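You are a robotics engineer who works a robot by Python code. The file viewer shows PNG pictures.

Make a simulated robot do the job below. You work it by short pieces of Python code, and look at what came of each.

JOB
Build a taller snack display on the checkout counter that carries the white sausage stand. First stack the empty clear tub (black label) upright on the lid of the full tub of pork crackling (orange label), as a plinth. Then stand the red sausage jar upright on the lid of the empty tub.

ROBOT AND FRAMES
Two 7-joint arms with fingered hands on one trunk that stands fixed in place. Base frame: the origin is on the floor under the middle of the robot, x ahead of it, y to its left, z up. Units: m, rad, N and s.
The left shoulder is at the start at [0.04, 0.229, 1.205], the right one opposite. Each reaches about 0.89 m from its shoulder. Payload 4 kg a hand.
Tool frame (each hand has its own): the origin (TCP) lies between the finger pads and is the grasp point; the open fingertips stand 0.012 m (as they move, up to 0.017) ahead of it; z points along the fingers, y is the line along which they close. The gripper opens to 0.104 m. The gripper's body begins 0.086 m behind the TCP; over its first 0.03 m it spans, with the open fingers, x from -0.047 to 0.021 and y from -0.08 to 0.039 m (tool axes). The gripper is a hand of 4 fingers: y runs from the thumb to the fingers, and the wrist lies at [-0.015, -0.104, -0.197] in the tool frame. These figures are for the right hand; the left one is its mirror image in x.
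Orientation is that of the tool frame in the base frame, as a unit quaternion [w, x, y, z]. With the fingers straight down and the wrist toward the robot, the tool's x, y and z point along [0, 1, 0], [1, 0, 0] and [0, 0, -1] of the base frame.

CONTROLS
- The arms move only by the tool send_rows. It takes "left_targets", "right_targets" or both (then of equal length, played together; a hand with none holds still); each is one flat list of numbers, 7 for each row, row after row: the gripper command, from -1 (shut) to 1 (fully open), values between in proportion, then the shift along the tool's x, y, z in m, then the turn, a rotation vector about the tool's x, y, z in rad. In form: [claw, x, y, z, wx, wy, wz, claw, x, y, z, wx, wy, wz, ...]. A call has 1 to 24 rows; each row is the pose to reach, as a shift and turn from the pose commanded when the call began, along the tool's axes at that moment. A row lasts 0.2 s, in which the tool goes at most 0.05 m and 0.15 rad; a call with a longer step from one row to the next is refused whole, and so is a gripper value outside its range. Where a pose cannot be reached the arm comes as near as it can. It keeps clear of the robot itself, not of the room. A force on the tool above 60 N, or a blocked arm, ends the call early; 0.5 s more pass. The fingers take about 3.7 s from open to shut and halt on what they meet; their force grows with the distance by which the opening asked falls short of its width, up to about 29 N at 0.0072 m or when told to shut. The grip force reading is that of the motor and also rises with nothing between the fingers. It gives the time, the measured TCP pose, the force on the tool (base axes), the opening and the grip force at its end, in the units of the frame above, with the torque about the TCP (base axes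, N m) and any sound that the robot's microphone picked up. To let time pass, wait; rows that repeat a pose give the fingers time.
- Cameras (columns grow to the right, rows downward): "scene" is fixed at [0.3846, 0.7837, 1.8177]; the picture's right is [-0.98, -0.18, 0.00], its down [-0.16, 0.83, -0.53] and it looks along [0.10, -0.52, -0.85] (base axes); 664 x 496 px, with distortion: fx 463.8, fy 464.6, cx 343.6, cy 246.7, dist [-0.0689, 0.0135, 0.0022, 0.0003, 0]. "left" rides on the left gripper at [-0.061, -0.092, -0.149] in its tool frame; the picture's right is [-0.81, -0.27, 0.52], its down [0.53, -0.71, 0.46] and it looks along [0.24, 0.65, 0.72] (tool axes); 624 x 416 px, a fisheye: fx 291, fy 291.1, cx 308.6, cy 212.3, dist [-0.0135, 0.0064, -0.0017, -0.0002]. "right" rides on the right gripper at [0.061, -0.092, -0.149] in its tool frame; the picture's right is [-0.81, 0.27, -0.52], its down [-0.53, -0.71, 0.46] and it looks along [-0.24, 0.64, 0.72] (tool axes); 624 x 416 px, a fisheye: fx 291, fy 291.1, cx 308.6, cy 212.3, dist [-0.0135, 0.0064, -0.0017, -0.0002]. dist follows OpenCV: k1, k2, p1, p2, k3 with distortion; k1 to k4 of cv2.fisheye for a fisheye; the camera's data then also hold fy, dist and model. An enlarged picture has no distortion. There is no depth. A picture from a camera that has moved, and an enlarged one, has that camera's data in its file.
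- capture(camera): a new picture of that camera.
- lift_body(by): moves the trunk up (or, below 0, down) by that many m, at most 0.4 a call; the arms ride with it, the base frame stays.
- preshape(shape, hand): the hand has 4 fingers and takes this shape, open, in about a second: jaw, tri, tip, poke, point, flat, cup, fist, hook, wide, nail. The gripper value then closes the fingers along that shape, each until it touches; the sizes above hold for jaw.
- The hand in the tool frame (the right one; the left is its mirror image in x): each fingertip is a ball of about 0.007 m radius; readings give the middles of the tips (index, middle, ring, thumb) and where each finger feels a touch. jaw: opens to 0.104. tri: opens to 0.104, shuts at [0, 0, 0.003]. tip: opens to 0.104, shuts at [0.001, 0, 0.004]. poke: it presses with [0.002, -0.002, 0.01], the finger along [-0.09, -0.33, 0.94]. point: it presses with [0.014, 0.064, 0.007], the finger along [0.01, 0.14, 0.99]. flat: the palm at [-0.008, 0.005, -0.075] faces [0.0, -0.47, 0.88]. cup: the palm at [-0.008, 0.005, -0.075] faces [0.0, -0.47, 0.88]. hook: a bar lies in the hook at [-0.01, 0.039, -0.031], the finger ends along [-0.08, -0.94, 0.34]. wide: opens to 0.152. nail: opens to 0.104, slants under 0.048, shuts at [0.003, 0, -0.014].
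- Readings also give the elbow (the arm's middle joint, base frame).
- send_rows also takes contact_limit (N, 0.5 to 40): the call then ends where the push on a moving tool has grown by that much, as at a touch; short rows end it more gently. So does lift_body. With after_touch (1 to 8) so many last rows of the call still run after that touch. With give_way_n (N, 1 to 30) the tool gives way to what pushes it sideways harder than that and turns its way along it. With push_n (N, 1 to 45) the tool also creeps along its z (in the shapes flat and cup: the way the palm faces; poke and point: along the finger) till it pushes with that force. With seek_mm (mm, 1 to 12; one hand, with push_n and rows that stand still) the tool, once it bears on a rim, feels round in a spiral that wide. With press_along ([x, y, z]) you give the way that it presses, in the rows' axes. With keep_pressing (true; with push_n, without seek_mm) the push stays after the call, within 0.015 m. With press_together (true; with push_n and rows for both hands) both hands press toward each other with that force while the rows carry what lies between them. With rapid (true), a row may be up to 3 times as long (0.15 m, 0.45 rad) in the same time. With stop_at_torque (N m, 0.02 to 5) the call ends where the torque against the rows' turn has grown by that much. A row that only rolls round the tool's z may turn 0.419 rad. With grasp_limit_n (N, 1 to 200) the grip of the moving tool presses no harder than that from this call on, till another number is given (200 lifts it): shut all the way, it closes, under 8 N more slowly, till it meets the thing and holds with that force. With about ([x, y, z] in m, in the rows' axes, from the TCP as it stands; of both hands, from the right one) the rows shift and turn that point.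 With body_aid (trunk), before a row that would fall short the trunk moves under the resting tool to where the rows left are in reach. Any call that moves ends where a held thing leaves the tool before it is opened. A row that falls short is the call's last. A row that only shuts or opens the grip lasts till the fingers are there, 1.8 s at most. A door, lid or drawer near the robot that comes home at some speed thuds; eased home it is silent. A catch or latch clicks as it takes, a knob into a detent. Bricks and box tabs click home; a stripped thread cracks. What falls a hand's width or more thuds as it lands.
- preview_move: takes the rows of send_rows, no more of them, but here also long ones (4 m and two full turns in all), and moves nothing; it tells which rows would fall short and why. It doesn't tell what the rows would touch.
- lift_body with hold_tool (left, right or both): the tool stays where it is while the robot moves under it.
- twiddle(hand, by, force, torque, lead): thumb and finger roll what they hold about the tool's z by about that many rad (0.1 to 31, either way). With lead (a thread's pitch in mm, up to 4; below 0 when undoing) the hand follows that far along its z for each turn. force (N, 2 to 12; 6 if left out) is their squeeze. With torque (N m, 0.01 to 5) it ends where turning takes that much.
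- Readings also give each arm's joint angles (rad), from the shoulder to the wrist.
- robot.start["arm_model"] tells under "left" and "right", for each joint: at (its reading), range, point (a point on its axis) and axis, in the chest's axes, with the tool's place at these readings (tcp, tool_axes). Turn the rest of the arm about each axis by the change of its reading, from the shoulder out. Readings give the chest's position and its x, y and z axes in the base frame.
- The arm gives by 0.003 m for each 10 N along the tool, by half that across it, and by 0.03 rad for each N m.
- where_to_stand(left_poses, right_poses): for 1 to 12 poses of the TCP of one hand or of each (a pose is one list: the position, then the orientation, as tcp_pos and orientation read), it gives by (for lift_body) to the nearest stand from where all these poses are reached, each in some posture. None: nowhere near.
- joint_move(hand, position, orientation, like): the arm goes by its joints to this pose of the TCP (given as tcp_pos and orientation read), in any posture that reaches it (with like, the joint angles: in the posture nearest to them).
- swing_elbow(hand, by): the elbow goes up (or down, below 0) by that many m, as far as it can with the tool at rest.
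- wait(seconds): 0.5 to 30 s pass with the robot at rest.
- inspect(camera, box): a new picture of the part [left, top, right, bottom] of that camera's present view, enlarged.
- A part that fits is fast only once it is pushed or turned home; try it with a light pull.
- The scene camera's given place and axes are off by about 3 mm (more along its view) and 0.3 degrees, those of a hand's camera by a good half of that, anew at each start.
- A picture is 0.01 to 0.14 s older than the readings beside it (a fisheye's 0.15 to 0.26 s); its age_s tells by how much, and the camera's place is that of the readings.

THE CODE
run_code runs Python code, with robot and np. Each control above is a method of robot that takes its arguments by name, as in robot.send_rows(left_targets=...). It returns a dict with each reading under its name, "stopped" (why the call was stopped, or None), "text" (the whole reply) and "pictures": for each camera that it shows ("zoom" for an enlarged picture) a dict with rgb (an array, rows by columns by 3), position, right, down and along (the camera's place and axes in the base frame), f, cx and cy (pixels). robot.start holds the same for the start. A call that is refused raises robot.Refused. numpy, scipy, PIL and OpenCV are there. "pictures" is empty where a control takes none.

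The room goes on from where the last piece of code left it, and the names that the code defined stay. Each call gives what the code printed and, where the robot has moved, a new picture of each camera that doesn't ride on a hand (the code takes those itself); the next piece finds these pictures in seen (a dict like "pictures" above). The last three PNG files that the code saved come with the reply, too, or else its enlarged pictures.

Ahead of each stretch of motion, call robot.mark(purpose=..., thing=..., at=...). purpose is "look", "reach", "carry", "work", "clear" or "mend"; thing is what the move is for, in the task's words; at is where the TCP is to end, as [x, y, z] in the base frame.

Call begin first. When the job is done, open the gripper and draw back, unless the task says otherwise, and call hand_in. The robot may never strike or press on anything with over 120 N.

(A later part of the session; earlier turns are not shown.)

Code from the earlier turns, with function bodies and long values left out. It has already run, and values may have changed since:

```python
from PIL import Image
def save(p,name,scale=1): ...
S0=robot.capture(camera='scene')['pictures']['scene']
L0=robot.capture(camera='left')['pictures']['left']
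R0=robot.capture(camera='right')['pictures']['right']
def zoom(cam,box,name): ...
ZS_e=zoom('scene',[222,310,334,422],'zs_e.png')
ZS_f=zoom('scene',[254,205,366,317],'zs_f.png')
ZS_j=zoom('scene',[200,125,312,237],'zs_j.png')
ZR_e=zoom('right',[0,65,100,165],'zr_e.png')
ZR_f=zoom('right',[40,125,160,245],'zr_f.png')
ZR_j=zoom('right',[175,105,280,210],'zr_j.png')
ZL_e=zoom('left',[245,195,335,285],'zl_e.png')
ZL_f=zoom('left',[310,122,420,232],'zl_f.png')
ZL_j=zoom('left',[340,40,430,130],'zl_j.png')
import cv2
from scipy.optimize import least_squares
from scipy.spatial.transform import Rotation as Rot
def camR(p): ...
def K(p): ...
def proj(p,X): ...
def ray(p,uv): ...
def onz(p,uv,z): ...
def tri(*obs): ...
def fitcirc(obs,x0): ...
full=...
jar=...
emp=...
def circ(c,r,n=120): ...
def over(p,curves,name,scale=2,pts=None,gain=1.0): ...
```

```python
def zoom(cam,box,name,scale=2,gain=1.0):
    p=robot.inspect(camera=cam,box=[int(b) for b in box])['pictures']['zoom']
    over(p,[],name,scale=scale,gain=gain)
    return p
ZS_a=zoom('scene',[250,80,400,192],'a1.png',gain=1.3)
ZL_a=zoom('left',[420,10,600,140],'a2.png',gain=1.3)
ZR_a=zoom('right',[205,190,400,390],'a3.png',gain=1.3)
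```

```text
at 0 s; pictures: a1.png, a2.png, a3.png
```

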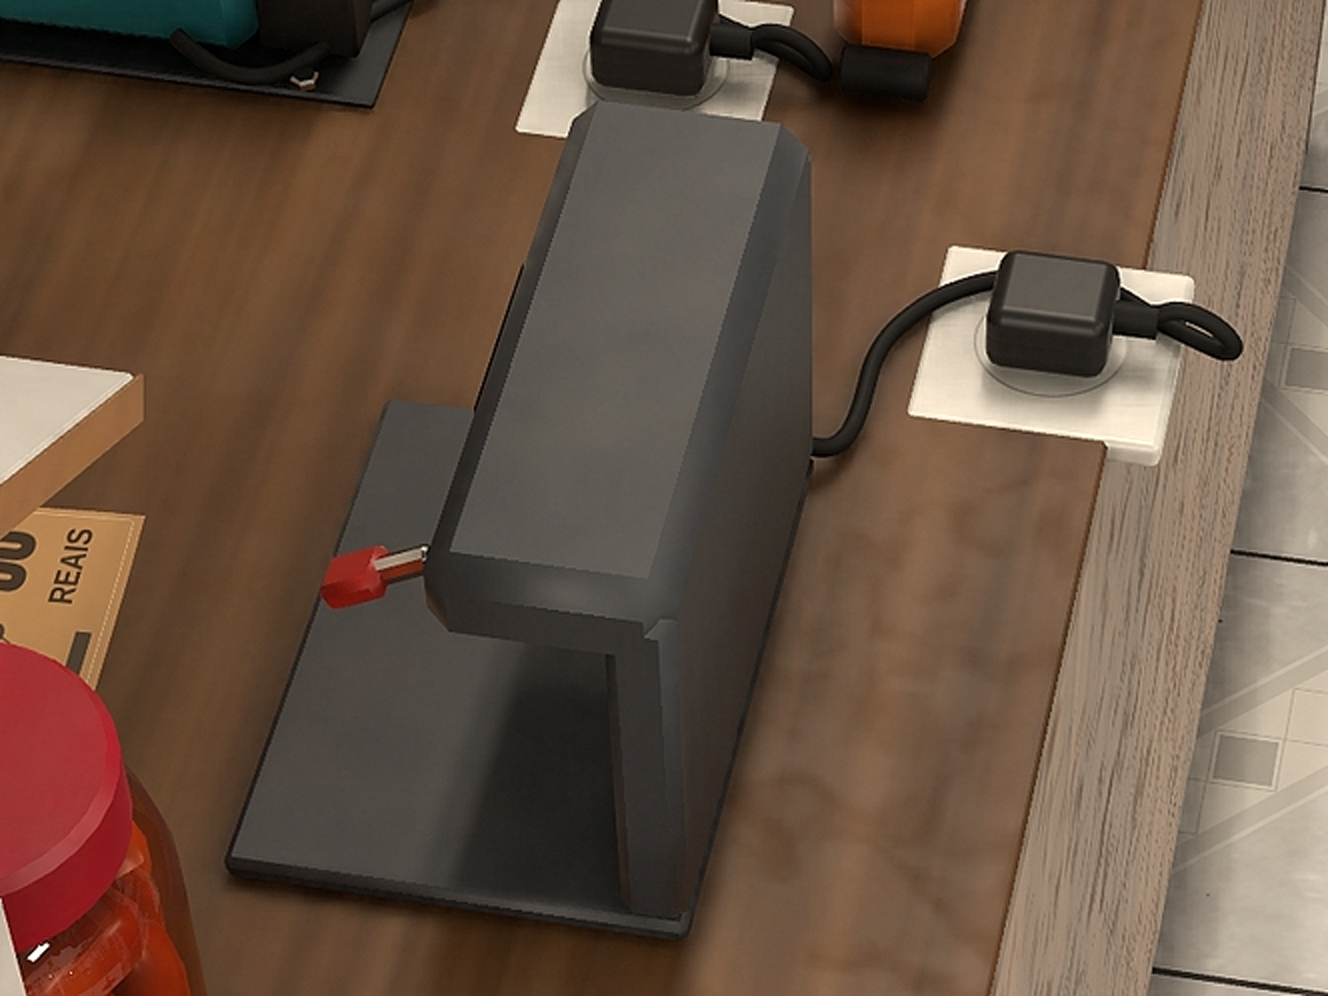

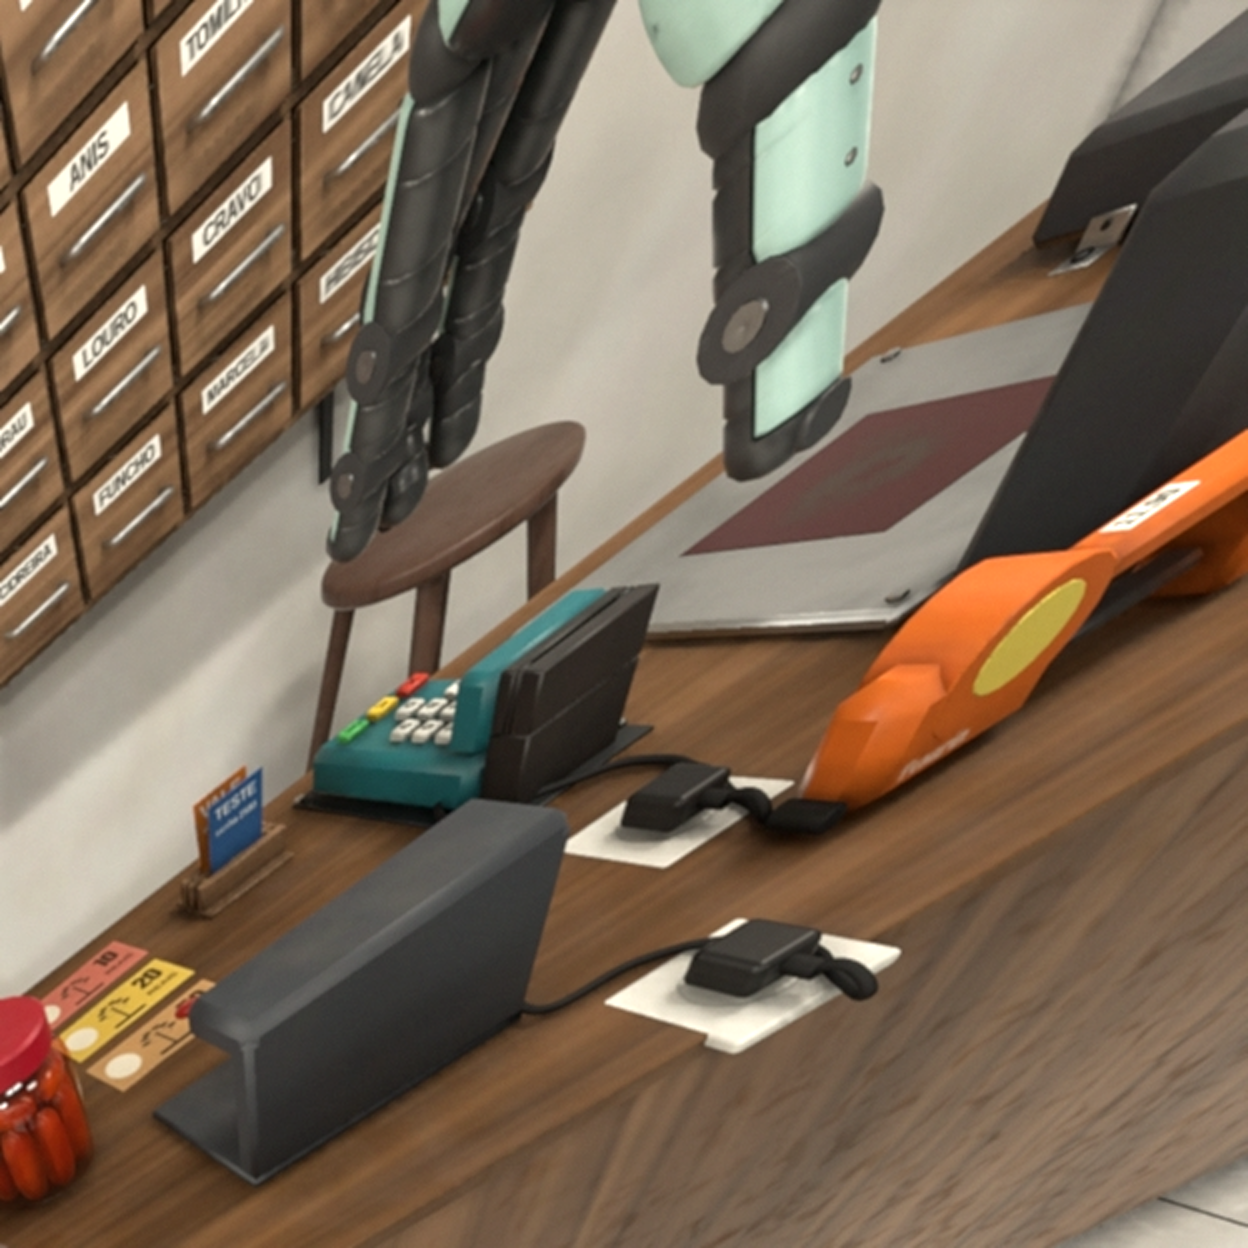

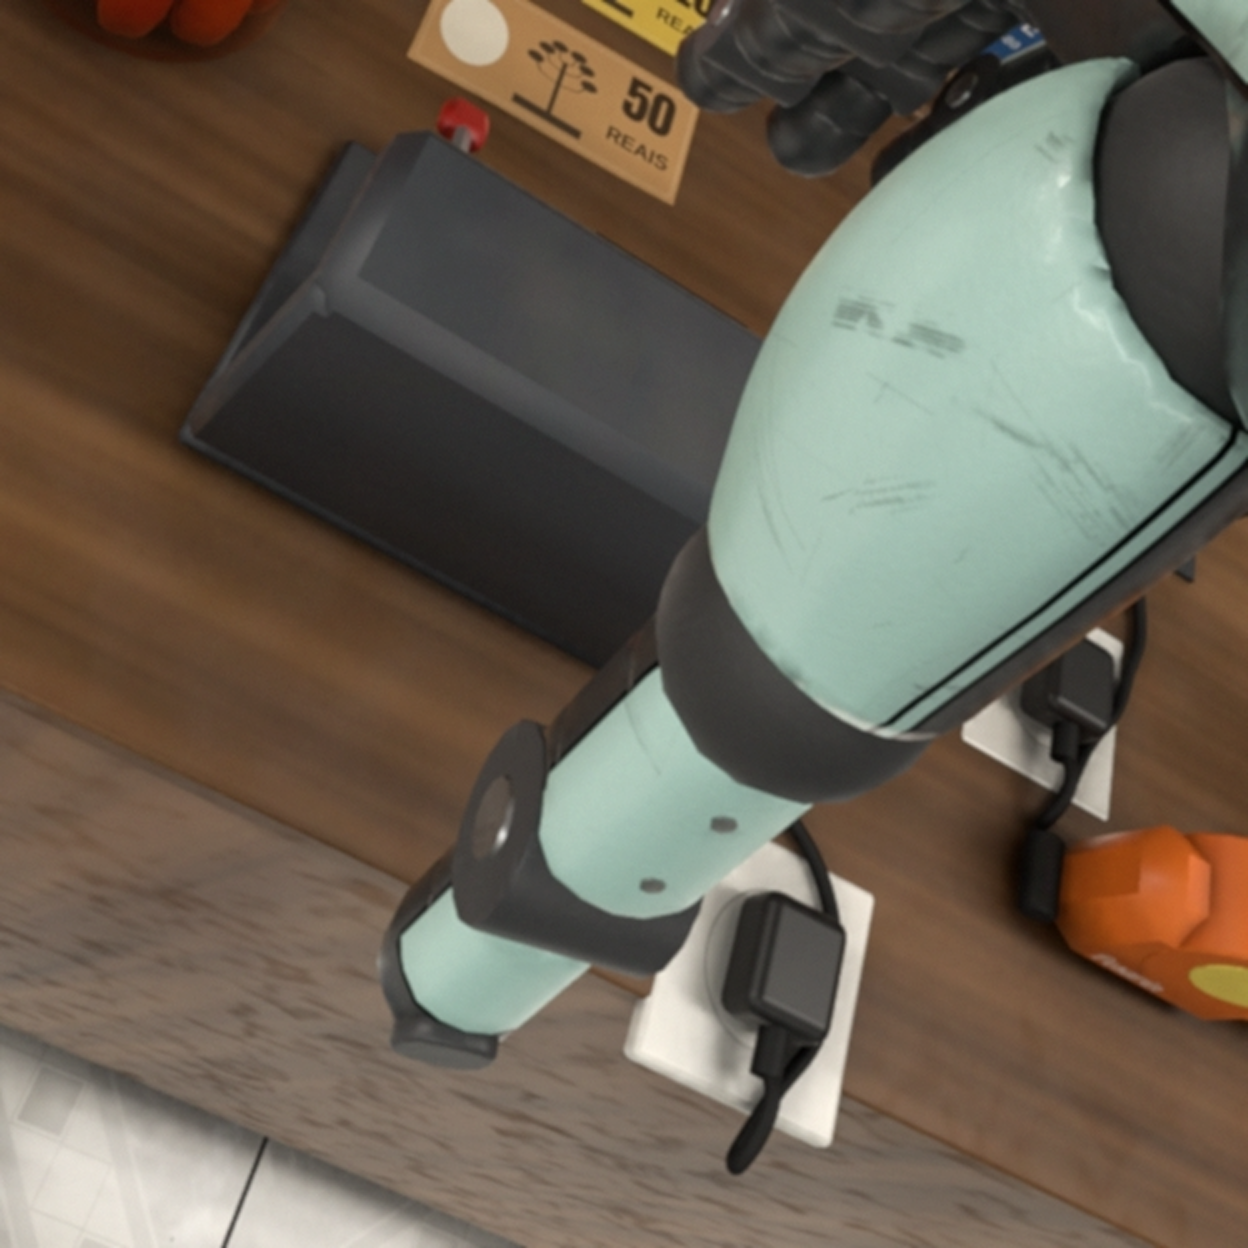

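```python
ZS_b=zoom('scene',[60,90,380,420],'b1.png')
ZL_b=zoom('left',[80,0,320,210],'b2.png')
over(ZR_e,[],'b3.png')
```

```text
at 0 s; pictures: b1.png, b2.png, b3.png
```

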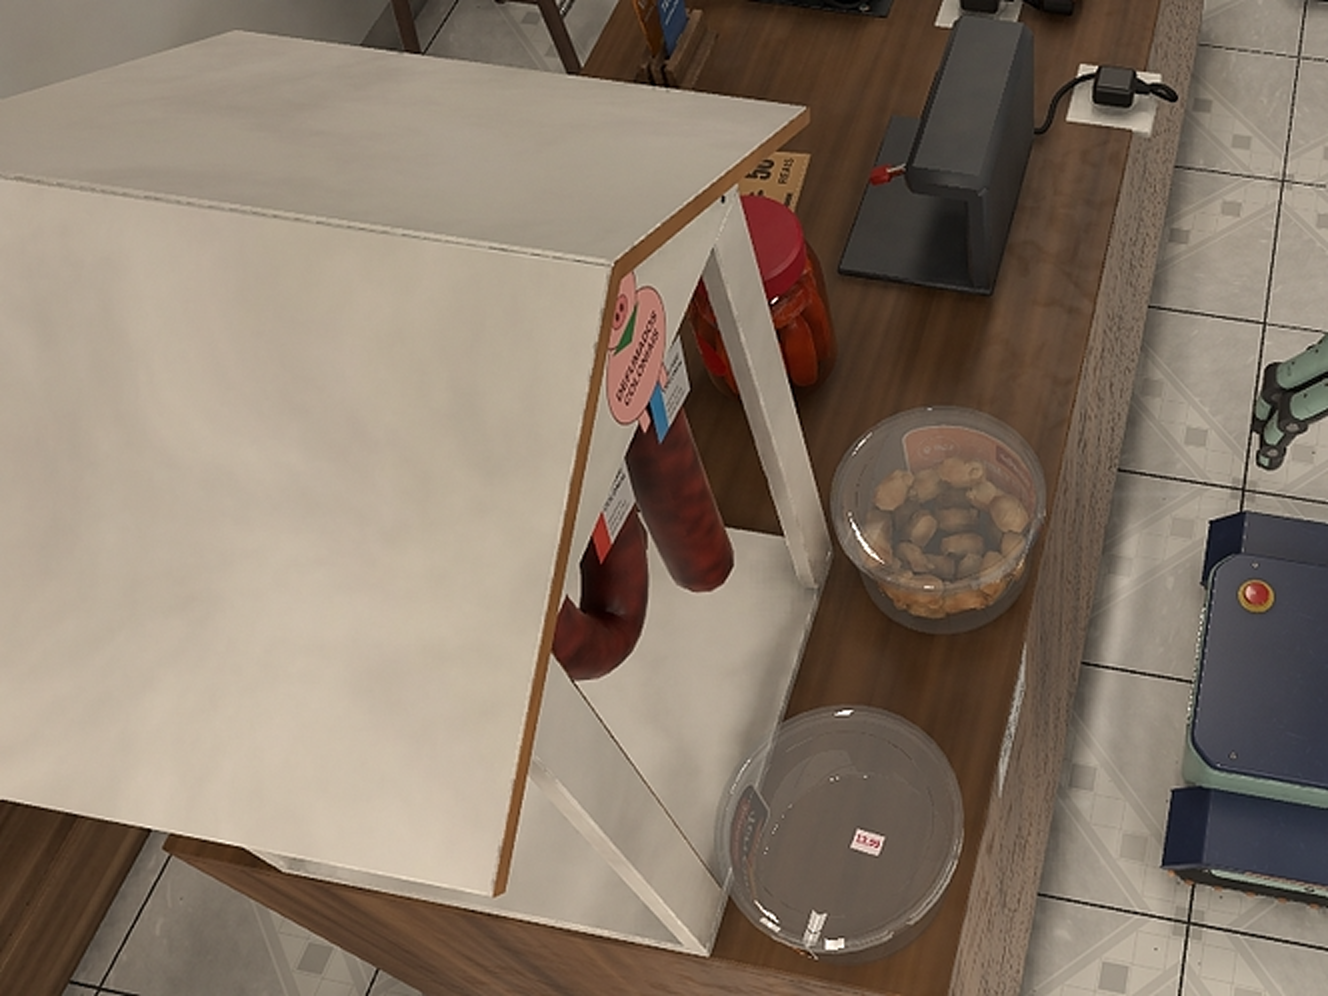

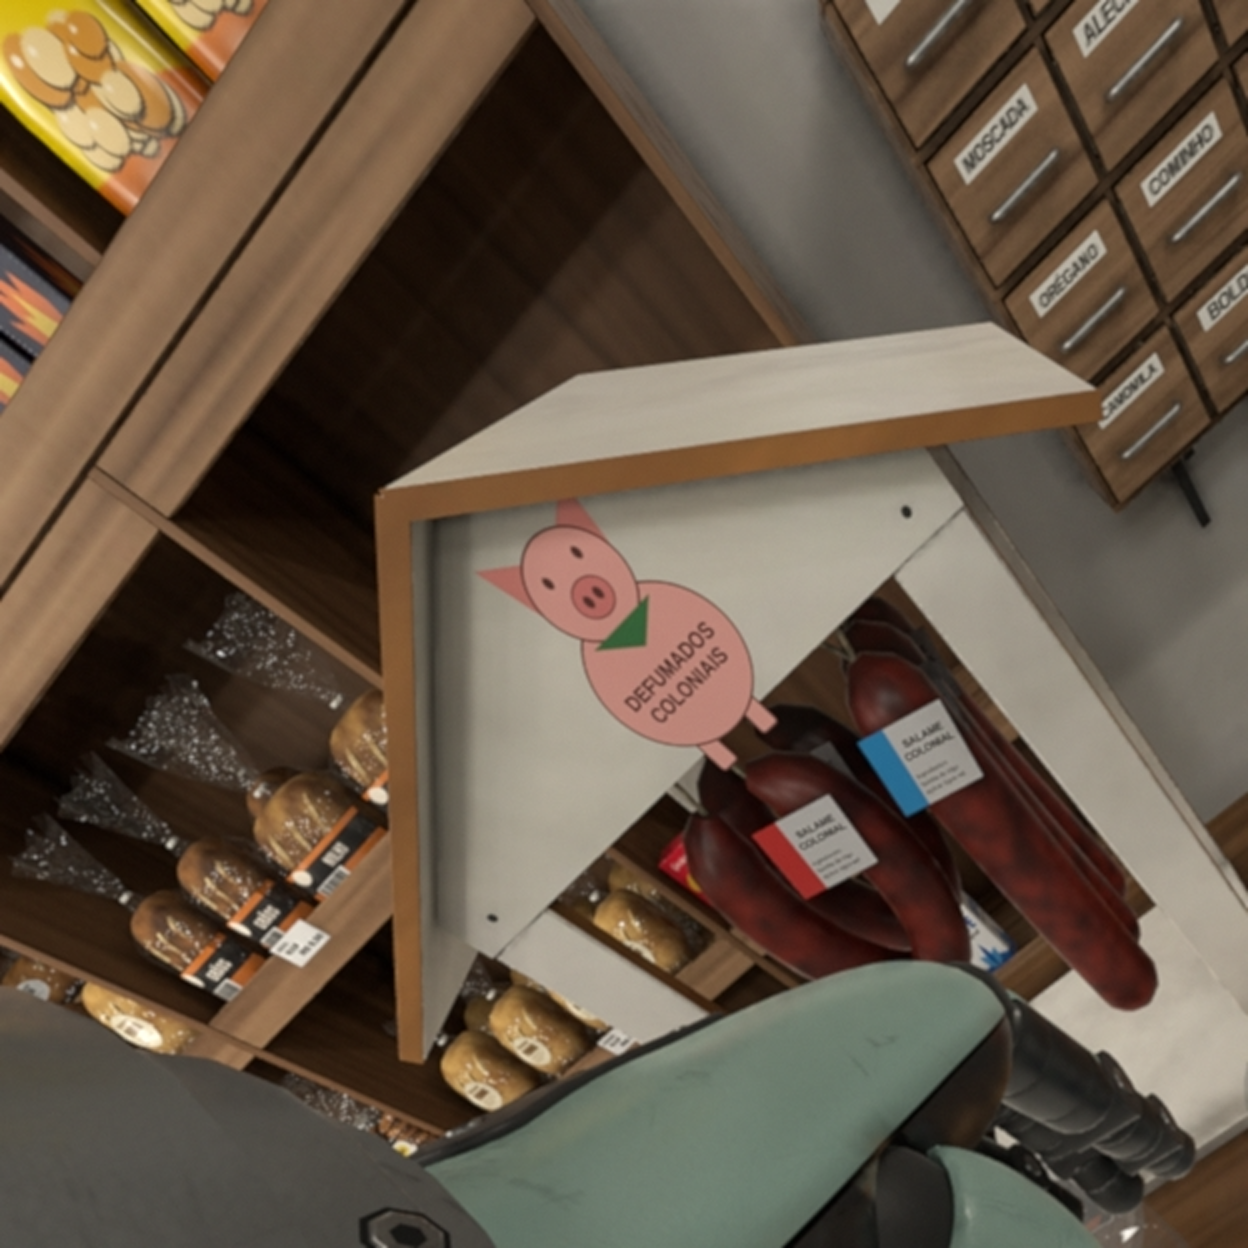

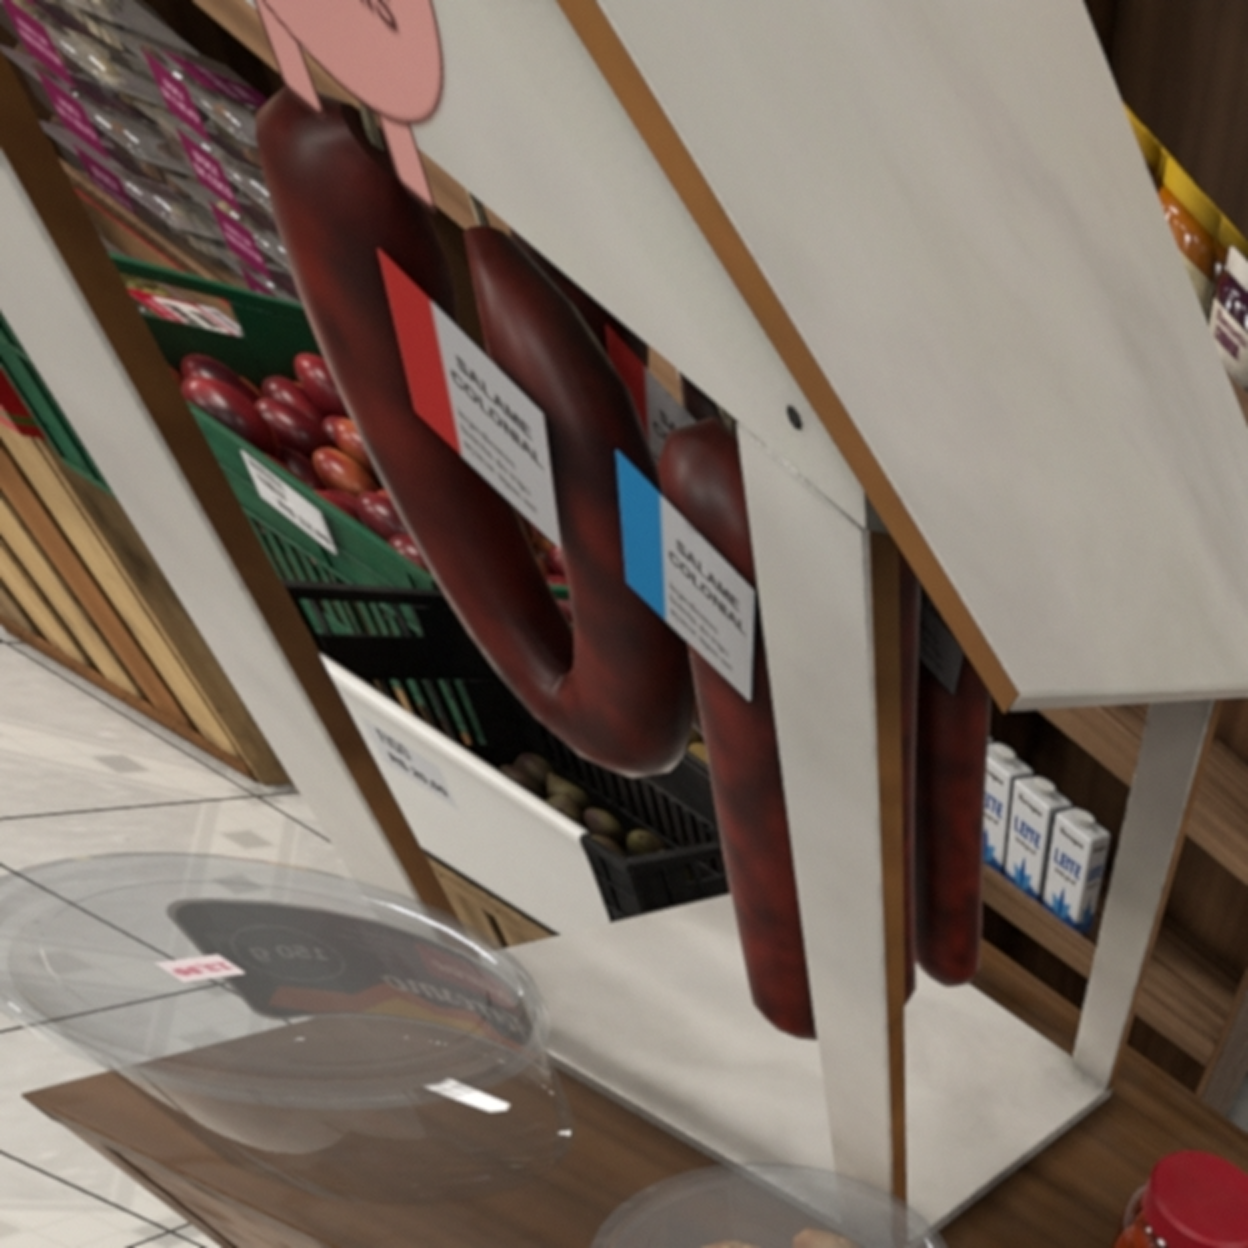

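```python
def h(u,v): return ((u+.5)/2-.5,(v+.5)/2-.5)
P={
'eaveR':[('s',ZS_a,h(137,374)),('l',ZL_b,h(1097,390)),('r',ZR_e,h(1019,696))],
'screw':[('s',ZS_j,(245.5,126.5)),('l',ZL_b,h(906,512)),('r',ZR_e,h(794,416))],
'ridge':[('s',ZS_b,h(613,265)),('l',ZL_b,h(380,492))],
'eaveL':[('s',ZS_b,h(495,893)),('l',ZL_b,h(399,1060))],
'eaveRback':[('s',ZS_b,h(234,30)),('l',ZL_b,h(990,323))],
'blue':[('s',ZS_j,(151,493)),('l',ZL_b,h(906,817)),('r',ZR_e,h(626,581))],
'red':[('s',ZS_b,h(602,563)),('l',ZL_b,h(807,900)),('r',ZR_e,h(415,410))],
'bill50a':[('r',ZR_j,(519,563)),('l',ZL_j,(513,321))],
'bill50b':[('r',ZR_j,(562,467)),('l',ZL_j,(434,278))],
'bill50c':[('s',ZS_a,h(145,516)),('r',ZR_a,h(673,204))],
'sock1':[('s',ZS_a,h(908,413)),('l',ZL_a,h(606,1002))],
'sock2':[('s',ZS_a,h(950,246)),('l',ZL_a,h(738,918)),('r',ZR_a,h(874,897))],
'sock3':[('s',ZS_a,h(1194,276)),('l',ZL_a,h(902,948)),('r',ZR_a,h(830,1148))],
'sockb':[('s',ZS_a,h(516,130)),('l',ZL_a,h(560,851))],
'sockc':[('s',ZS_a,h(794,6)),('l',ZL_a,h(795,781)),('r',ZR_a,h(1108,821))],
'dev1':[('s',ZS_a,h(686,936)),('l',ZL_a,h(255,1184)),('r',ZR_a,h(181,437))],
'dev2':[('s',ZS_a,h(227,863)),('l',ZL_j,(576,368)),('r',ZR_a,h(353,141))],
'devtop':[('s',ZS_a,h(648,578)),('r',ZR_a,h(358,274))],
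'price':[('s',ZS_e,h(730,546)),('r',ZR_e,h(200,968))],
'ctrcorner':[('s',S0,h(624,855)),('r',ZR_e,h(24,1097))],
'estop':[('s',ZS_b,h(1256,594)),('l',L0,h(1094,576)),('r',R0,h(346,805))],
'tag':[('r',ZR_f,(220,495)),('l',L0,h(765,502))],
}
def adj(p,d):
    q=dict(p);R=Rot.from_rotvec(d[3:6])
    q['position']=p['position']+d[:3]
    for k in('right','down','along'):q[k]=R.apply(p[k])
    return q
names=list(P)
X0=np.array([tri(*[(p,uv) for c,p,uv in P[n]])[0] for n in names])
ci={'s':0,'l':1,'r':2}
sig=np.array([[.003]*3+[.0052]*3,[.0018]*3+[.003]*3,[.0018]*3+[.003]*3])
def res(x):
    D=x[:18].reshape(3,6);X=x[18:].reshape(-1,3);r=[(D/sig).ravel()]
    for n,Xi in zip(names,X):
        for c,p,uv in P[n]:
            q=adj(p,D[ci[c]]); d=ray(q,uv)[0]; v=Xi-q['position']; v/=np.linalg.norm(v)
            r.append(np.cross(d,v)/(0.0025 if p.get('model') else 0.0008))
    return np.concatenate(r)
sol=least_squares(res,np.r_[np.zeros(18),X0.ravel()],loss='soft_l1')
D=sol.x[:18].reshape(3,6);print(D.round(4),sol.cost)
for n,Xi in zip(names,sol.x[18:].reshape(-1,3)):
    print(n,Xi.round(4),tri(*[(adj(p,D[ci[c]]),uv) for c,p,uv in P[n]])[1],tri(*[(p,uv) for c,p,uv in P[n]]))
def A(p):
    for c,q in(('s',S0),('l',L0),('r',R0)):
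        if np.allclose(p['position'],q['position']):return adj(p,D[ci[c]])
for n,o,x0 in(('full',full,[.5,.3,1,.07]),('emp',emp,[.5,.5,1,.07]),('jar',jar,[.7,.15,1.05,.045])):
    print(n,fitcirc([(A(p),uv) for p,uv in o],x0))
```

```text
[[ 0.0001 -0.0023  0.0023 -0.002  -0.0007  0.002 ]
 [-0.0015 -0.0002 -0.0004 -0.0009 -0.0009 -0.0035]
 [ 0.0014  0.001  -0.0003 -0.0003  0.0012  0.0011]] 9.1844957953423
eaveR [0.6153 0.2467 1.2991] [0.0004, 0.0003, 0.0006] (array([0.6152, 0.2484, 1.2982]), [0.0026, 0.0017, 0.0019])
screw [0.6347 0.3305 1.3104] [0.0002, 0.0002, 0.0002] (array([0.6346, 0.3324, 1.3094]), [0.003, 0.0012, 0.002])
ridge [0.6161 0.4633 1.4139] [0.0003, 0.0003] (array([0.6149, 0.4655, 1.4127]), [0.002, 0.002])
eaveL [0.6147 0.681  1.2996] [0.0001, 0.0001] (array([0.6139, 0.6834, 1.2995]), [0.0011, 0.0011])
eaveRback [0.9564 0.2468 1.2997] [0.0001, 0.0001] (array([0.9521, 0.2508, 1.2993]), [0.001, 0.001])
blue [0.6584 0.4253 1.2178] [0.0002, 0.0003, 0.0001] (array([0.6584, 0.4274, 1.2169]), [0.0024, 0.0012, 0.0017])
red [0.6635 0.4993 1.2174] [0.0001, 0.0003, 0.0003] (array([0.6636, 0.5016, 1.2166]), [0.0023, 0.0009, 0.0015])
bill50a [0.7598 0.0359 0.9056] [0.0001, 0.0001] (array([0.7657, 0.0351, 0.9002]), [0.0018, 0.0018])
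bill50b [0.8197 0.0403 0.9062] [0.0002, 0.0002] (array([0.8275, 0.0393, 0.8997]), [0.0016, 0.0016])
bill50c [ 0.77   -0.097   0.9059] [0.0001, 0.0001] (array([ 0.7711, -0.0987,  0.8998]), [0.0031, 0.0031])
sock1 [ 0.5431 -0.1899  0.9028] [0.0001, 0.0001] (array([ 0.5388, -0.177 ,  0.9102]), [0.0022, 0.0022])
sock2 [ 0.5428 -0.268   0.9046] [0.0001, 0.0001, 0.0001] (array([ 0.5415, -0.2642,  0.9053]), [0.0044, 0.0029, 0.0037])
sock3 [ 0.4611 -0.2676  0.9055] [0.0002, 0.0002, 0.0003] (array([ 0.4603, -0.264 ,  0.9061]), [0.0044, 0.0031, 0.0038])
sockb [ 0.6997 -0.3061  0.8972] [0.0, 0.0] (array([ 0.6929, -0.2908,  0.9048]), [0.0017, 0.0017])
sockc [ 0.6171 -0.3785  0.904 ] [0.0002, 0.0002, 0.0001] (array([ 0.614 , -0.371 ,  0.9075]), [0.0041, 0.0026, 0.0043])
dev1 [0.5681 0.0404 0.9102] [0.0009, 0.0006, 0.0004] (array([0.5685, 0.0416, 0.9069]), [0.0046, 0.0037, 0.0027])
dev2 [0.7062 0.039  0.909 ] [0.0002, 0.0003, 0.0003] (array([0.7063, 0.0403, 0.9069]), [0.0037, 0.0025, 0.0028])
devtop [0.5754 0.034  1.0455] [0.0003, 0.0003] (array([0.5759, 0.0329, 1.0387]), [0.0027, 0.0027])
price [0.5356 0.552  1.0004] [0.0001, 0.0001] (array([0.5356, 0.5552, 0.9972]), [0.0013, 0.0013])
ctrcorner [0.4788 0.618  0.9007] [0.0007, 0.0007] (array([0.478 , 0.6217, 0.8969]), [0.0016, 0.0016])
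estop [ 0.2576 -0.085   0.2189] [0.0017, 0.0017, 0.0016] (array([ 0.2561, -0.0863,  0.2076]), [0.0033, 0.0047, 0.0019])
tag [0.478  0.3534 0.8154] [0.001, 0.001] (array([0.4795, 0.3549, 0.8141]), [0.0021, 0.0021])
full (array([0.5495, 0.3003, 0.9982, 0.0774]), np.float64(0.0025))
emp (array([0.5554, 0.542 , 0.9972, 0.0777]), np.float64(0.004))
jar (array([0.7319, 0.1428, 1.056 , 0.0456]), np.float64(0.0032))
at 0 s; pictures: none, as the robot has not moved
```

```python
def sil_res(p,uv,c,z0,r0,z1,r1):
    zs=np.linspace(z0,z1,25);rs=np.linspace(r0,r1,25)
    return np.min([np.linalg.norm(onz(p,uv,z)[:,:2]-c,axis=1)-r for z,r in zip(zs,rs)],axis=0)
def fitcyl(obs,x0):
    f=lambda x:np.concatenate([sil_res(p,uv,x[:2],x[2],x[4],x[3],x[4]) for p,uv in obs])
    r=least_squares(f,x0);return r.x.round(4),np.abs(r.fun).max().round(4)
print('full lid',fitcyl([(A(p),uv) for p,uv in full],[.55,.3,.99,1.0,.076]))
print('emp lid',fitcyl([(A(p),uv) for p,uv in emp],[.555,.542,.99,1.0,.076]))
fb=[(A(ZS_f),[h(420,680),h(470,780),h(560,838),h(660,856),h(770,835),h(870,770),h(925,670)]),(A(ZL_f),[h(480,1085),h(560,1125),h(650,1137),h(760,1120),h(870,1070),h(960,1000),h(1020,910)])]
print('full base',fitcirc(fb,[.55,.3,.9,.065]))
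cf=[.5495,.3003];ce=[.5554,.542];cj=[.7319,.1428]
over(A(ZL_f),[circ(cf+[1.002],.076),circ(cf+[.992],.076),circ(cf+[.904],.064),circ(cf+[.95],.068),circ(cf+[.985],.071)],'o1.png',gain=1.5)
over(A(ZL_j),[circ(cj+[1.056],.0456),circ(cj+[1.033],.0456),circ(cj+[1.005],.056),circ(cj+[.912],.056)],'o2.png',gain=2)
over(A(ZL_e),[circ(ce+[1.002],.076),circ(ce+[.992],.076),circ(ce+[.904],.064),circ(ce+[.95],.068),circ(ce+[.985],.071)],'o3.png',gain=1.5)
```

```text
full lid (array([0.5494, 0.3002, 0.9941, 1.0001, 0.0762]), np.float64(0.0026))
emp lid (array([0.5555, 0.5421, 0.9933, 0.9993, 0.0763]), np.float64(0.003))
full base (array([0.5514, 0.2997, 0.9043, 0.0653]), np.float64(0.0005))
at 0 s; pictures: o1.png, o2.png, o3.png
```

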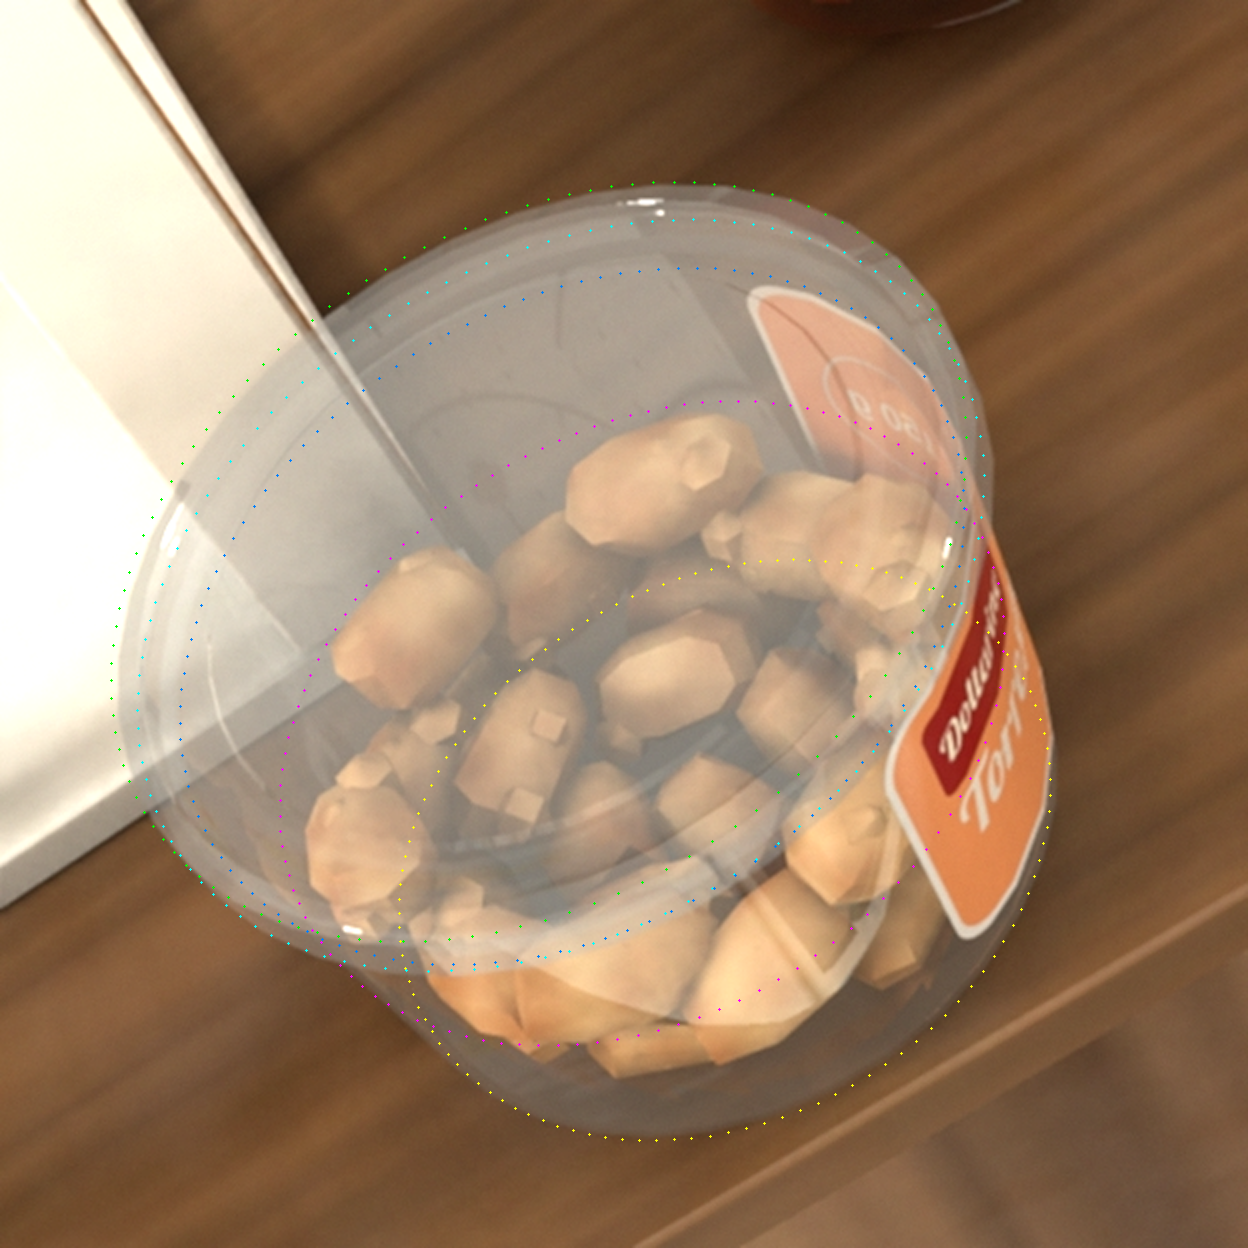

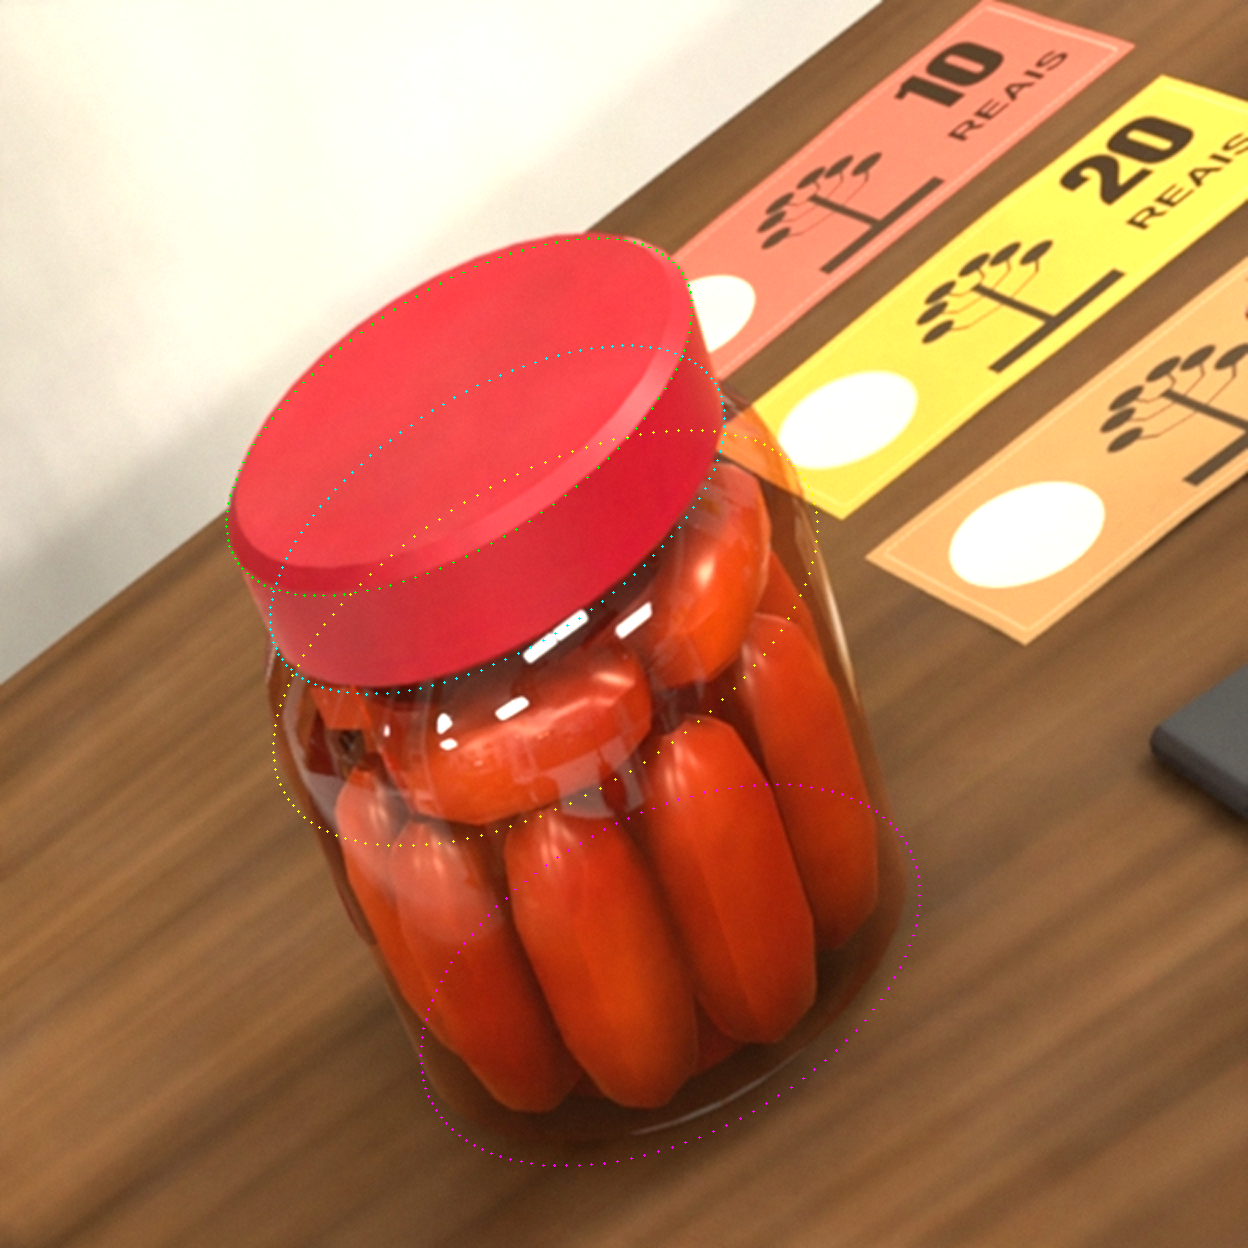

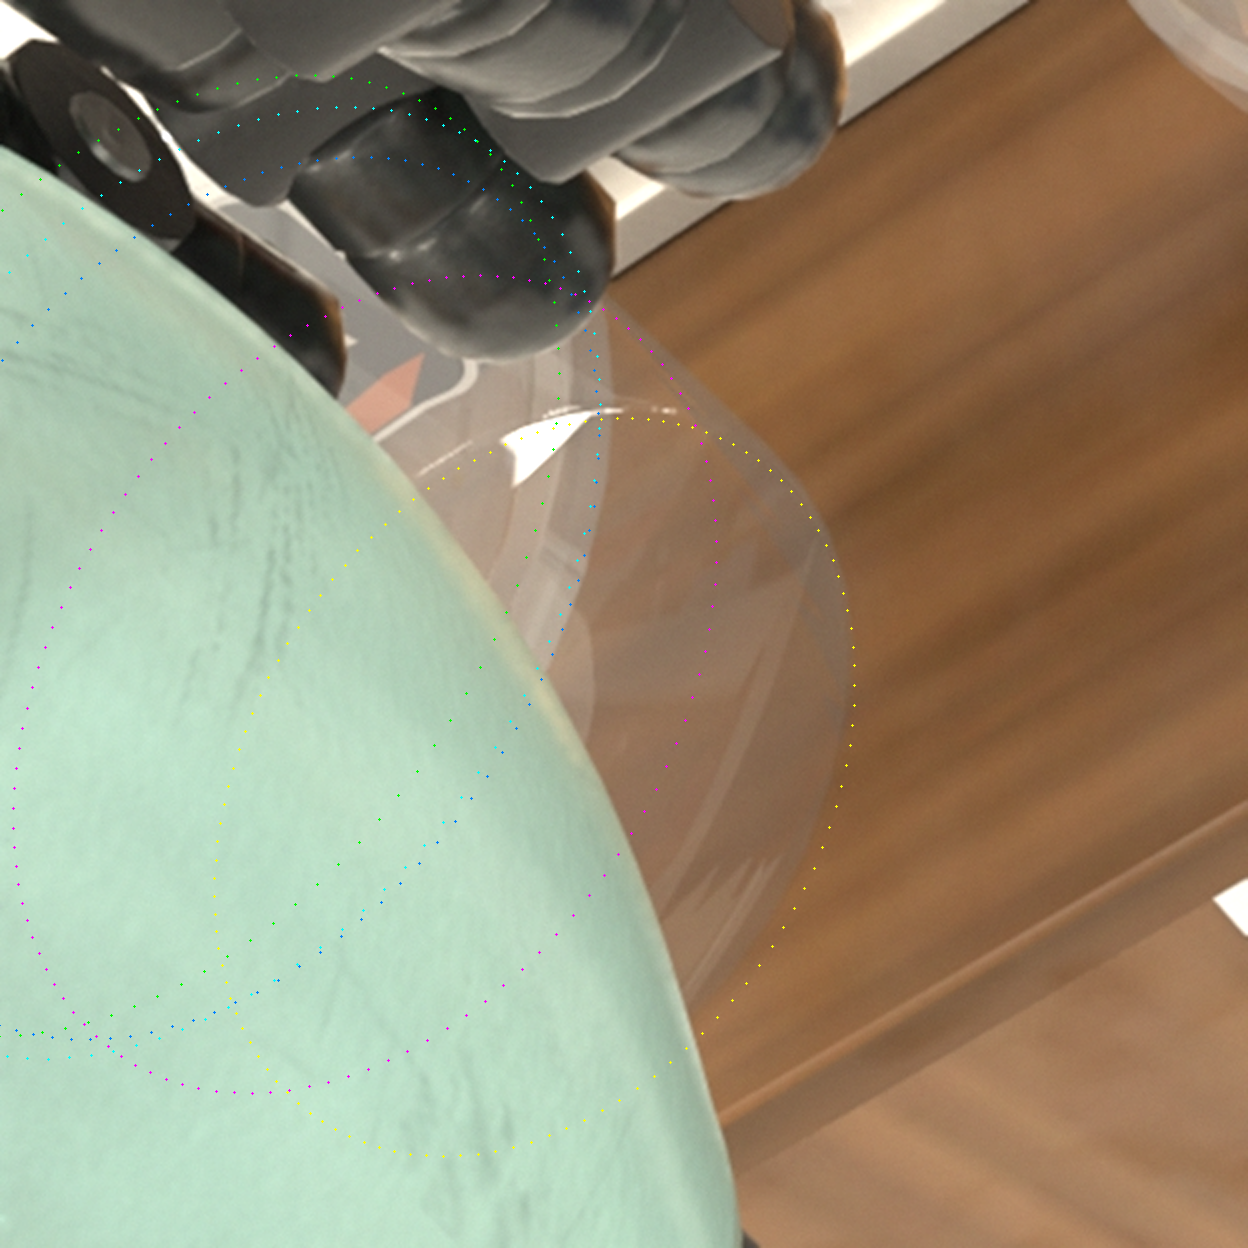

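```python
def qR(q): return Rot.from_quat([q[1],q[2],q[3],q[0]])
def Rq(R):
    q=R.as_quat();return [float(q[3]),float(q[0]),float(q[1]),float(q[2])]
st=robot.start
def toolpts(st,hand,X): return qR(st[hand+'_orientation']).apply(X)+np.array(st[hand+'_tcp_pos'])
def tcirc(r,x=0,yc=0,zc=0,n=90):
    a=np.linspace(0,2*np.pi,n);return np.c_[np.full(n,x),yc+r*np.cos(a),zc+r*np.sin(a)]
Z1=robot.inspect(camera='scene',box=[405,150,555,262])['pictures']['zoom']
over(A(Z1),[toolpts(st,'left',tcirc(.068)),toolpts(st,'left',st['left_fingertips'])],'o1.png')
Z2=robot.inspect(camera='scene',box=[335,0,465,97])['pictures']['zoom']
over(A(Z2),[toolpts(st,'right',tcirc(.068)),toolpts(st,'right',st['right_fingertips'])],'o2.png')
print(proj(L0,toolpts(st,'right',[[0,0,0],[0,0,-.08],[0,-.104,-.197]])))
Z3=robot.inspect(camera='left',box=[500,0,624,90])['pictures']['zoom']
over(A(Z3),[toolpts(st,'right',tcirc(.068)),toolpts(st,'right',st['right_fingertips'])],'o3.png')
```

```text
[[ 492.31803503  -32.48474184]
 [ 471.17822924  -94.53110165]
 [ 498.99000147 -204.38265105]]
at 0 s; pictures: o1.png, o2.png, o3.png
```

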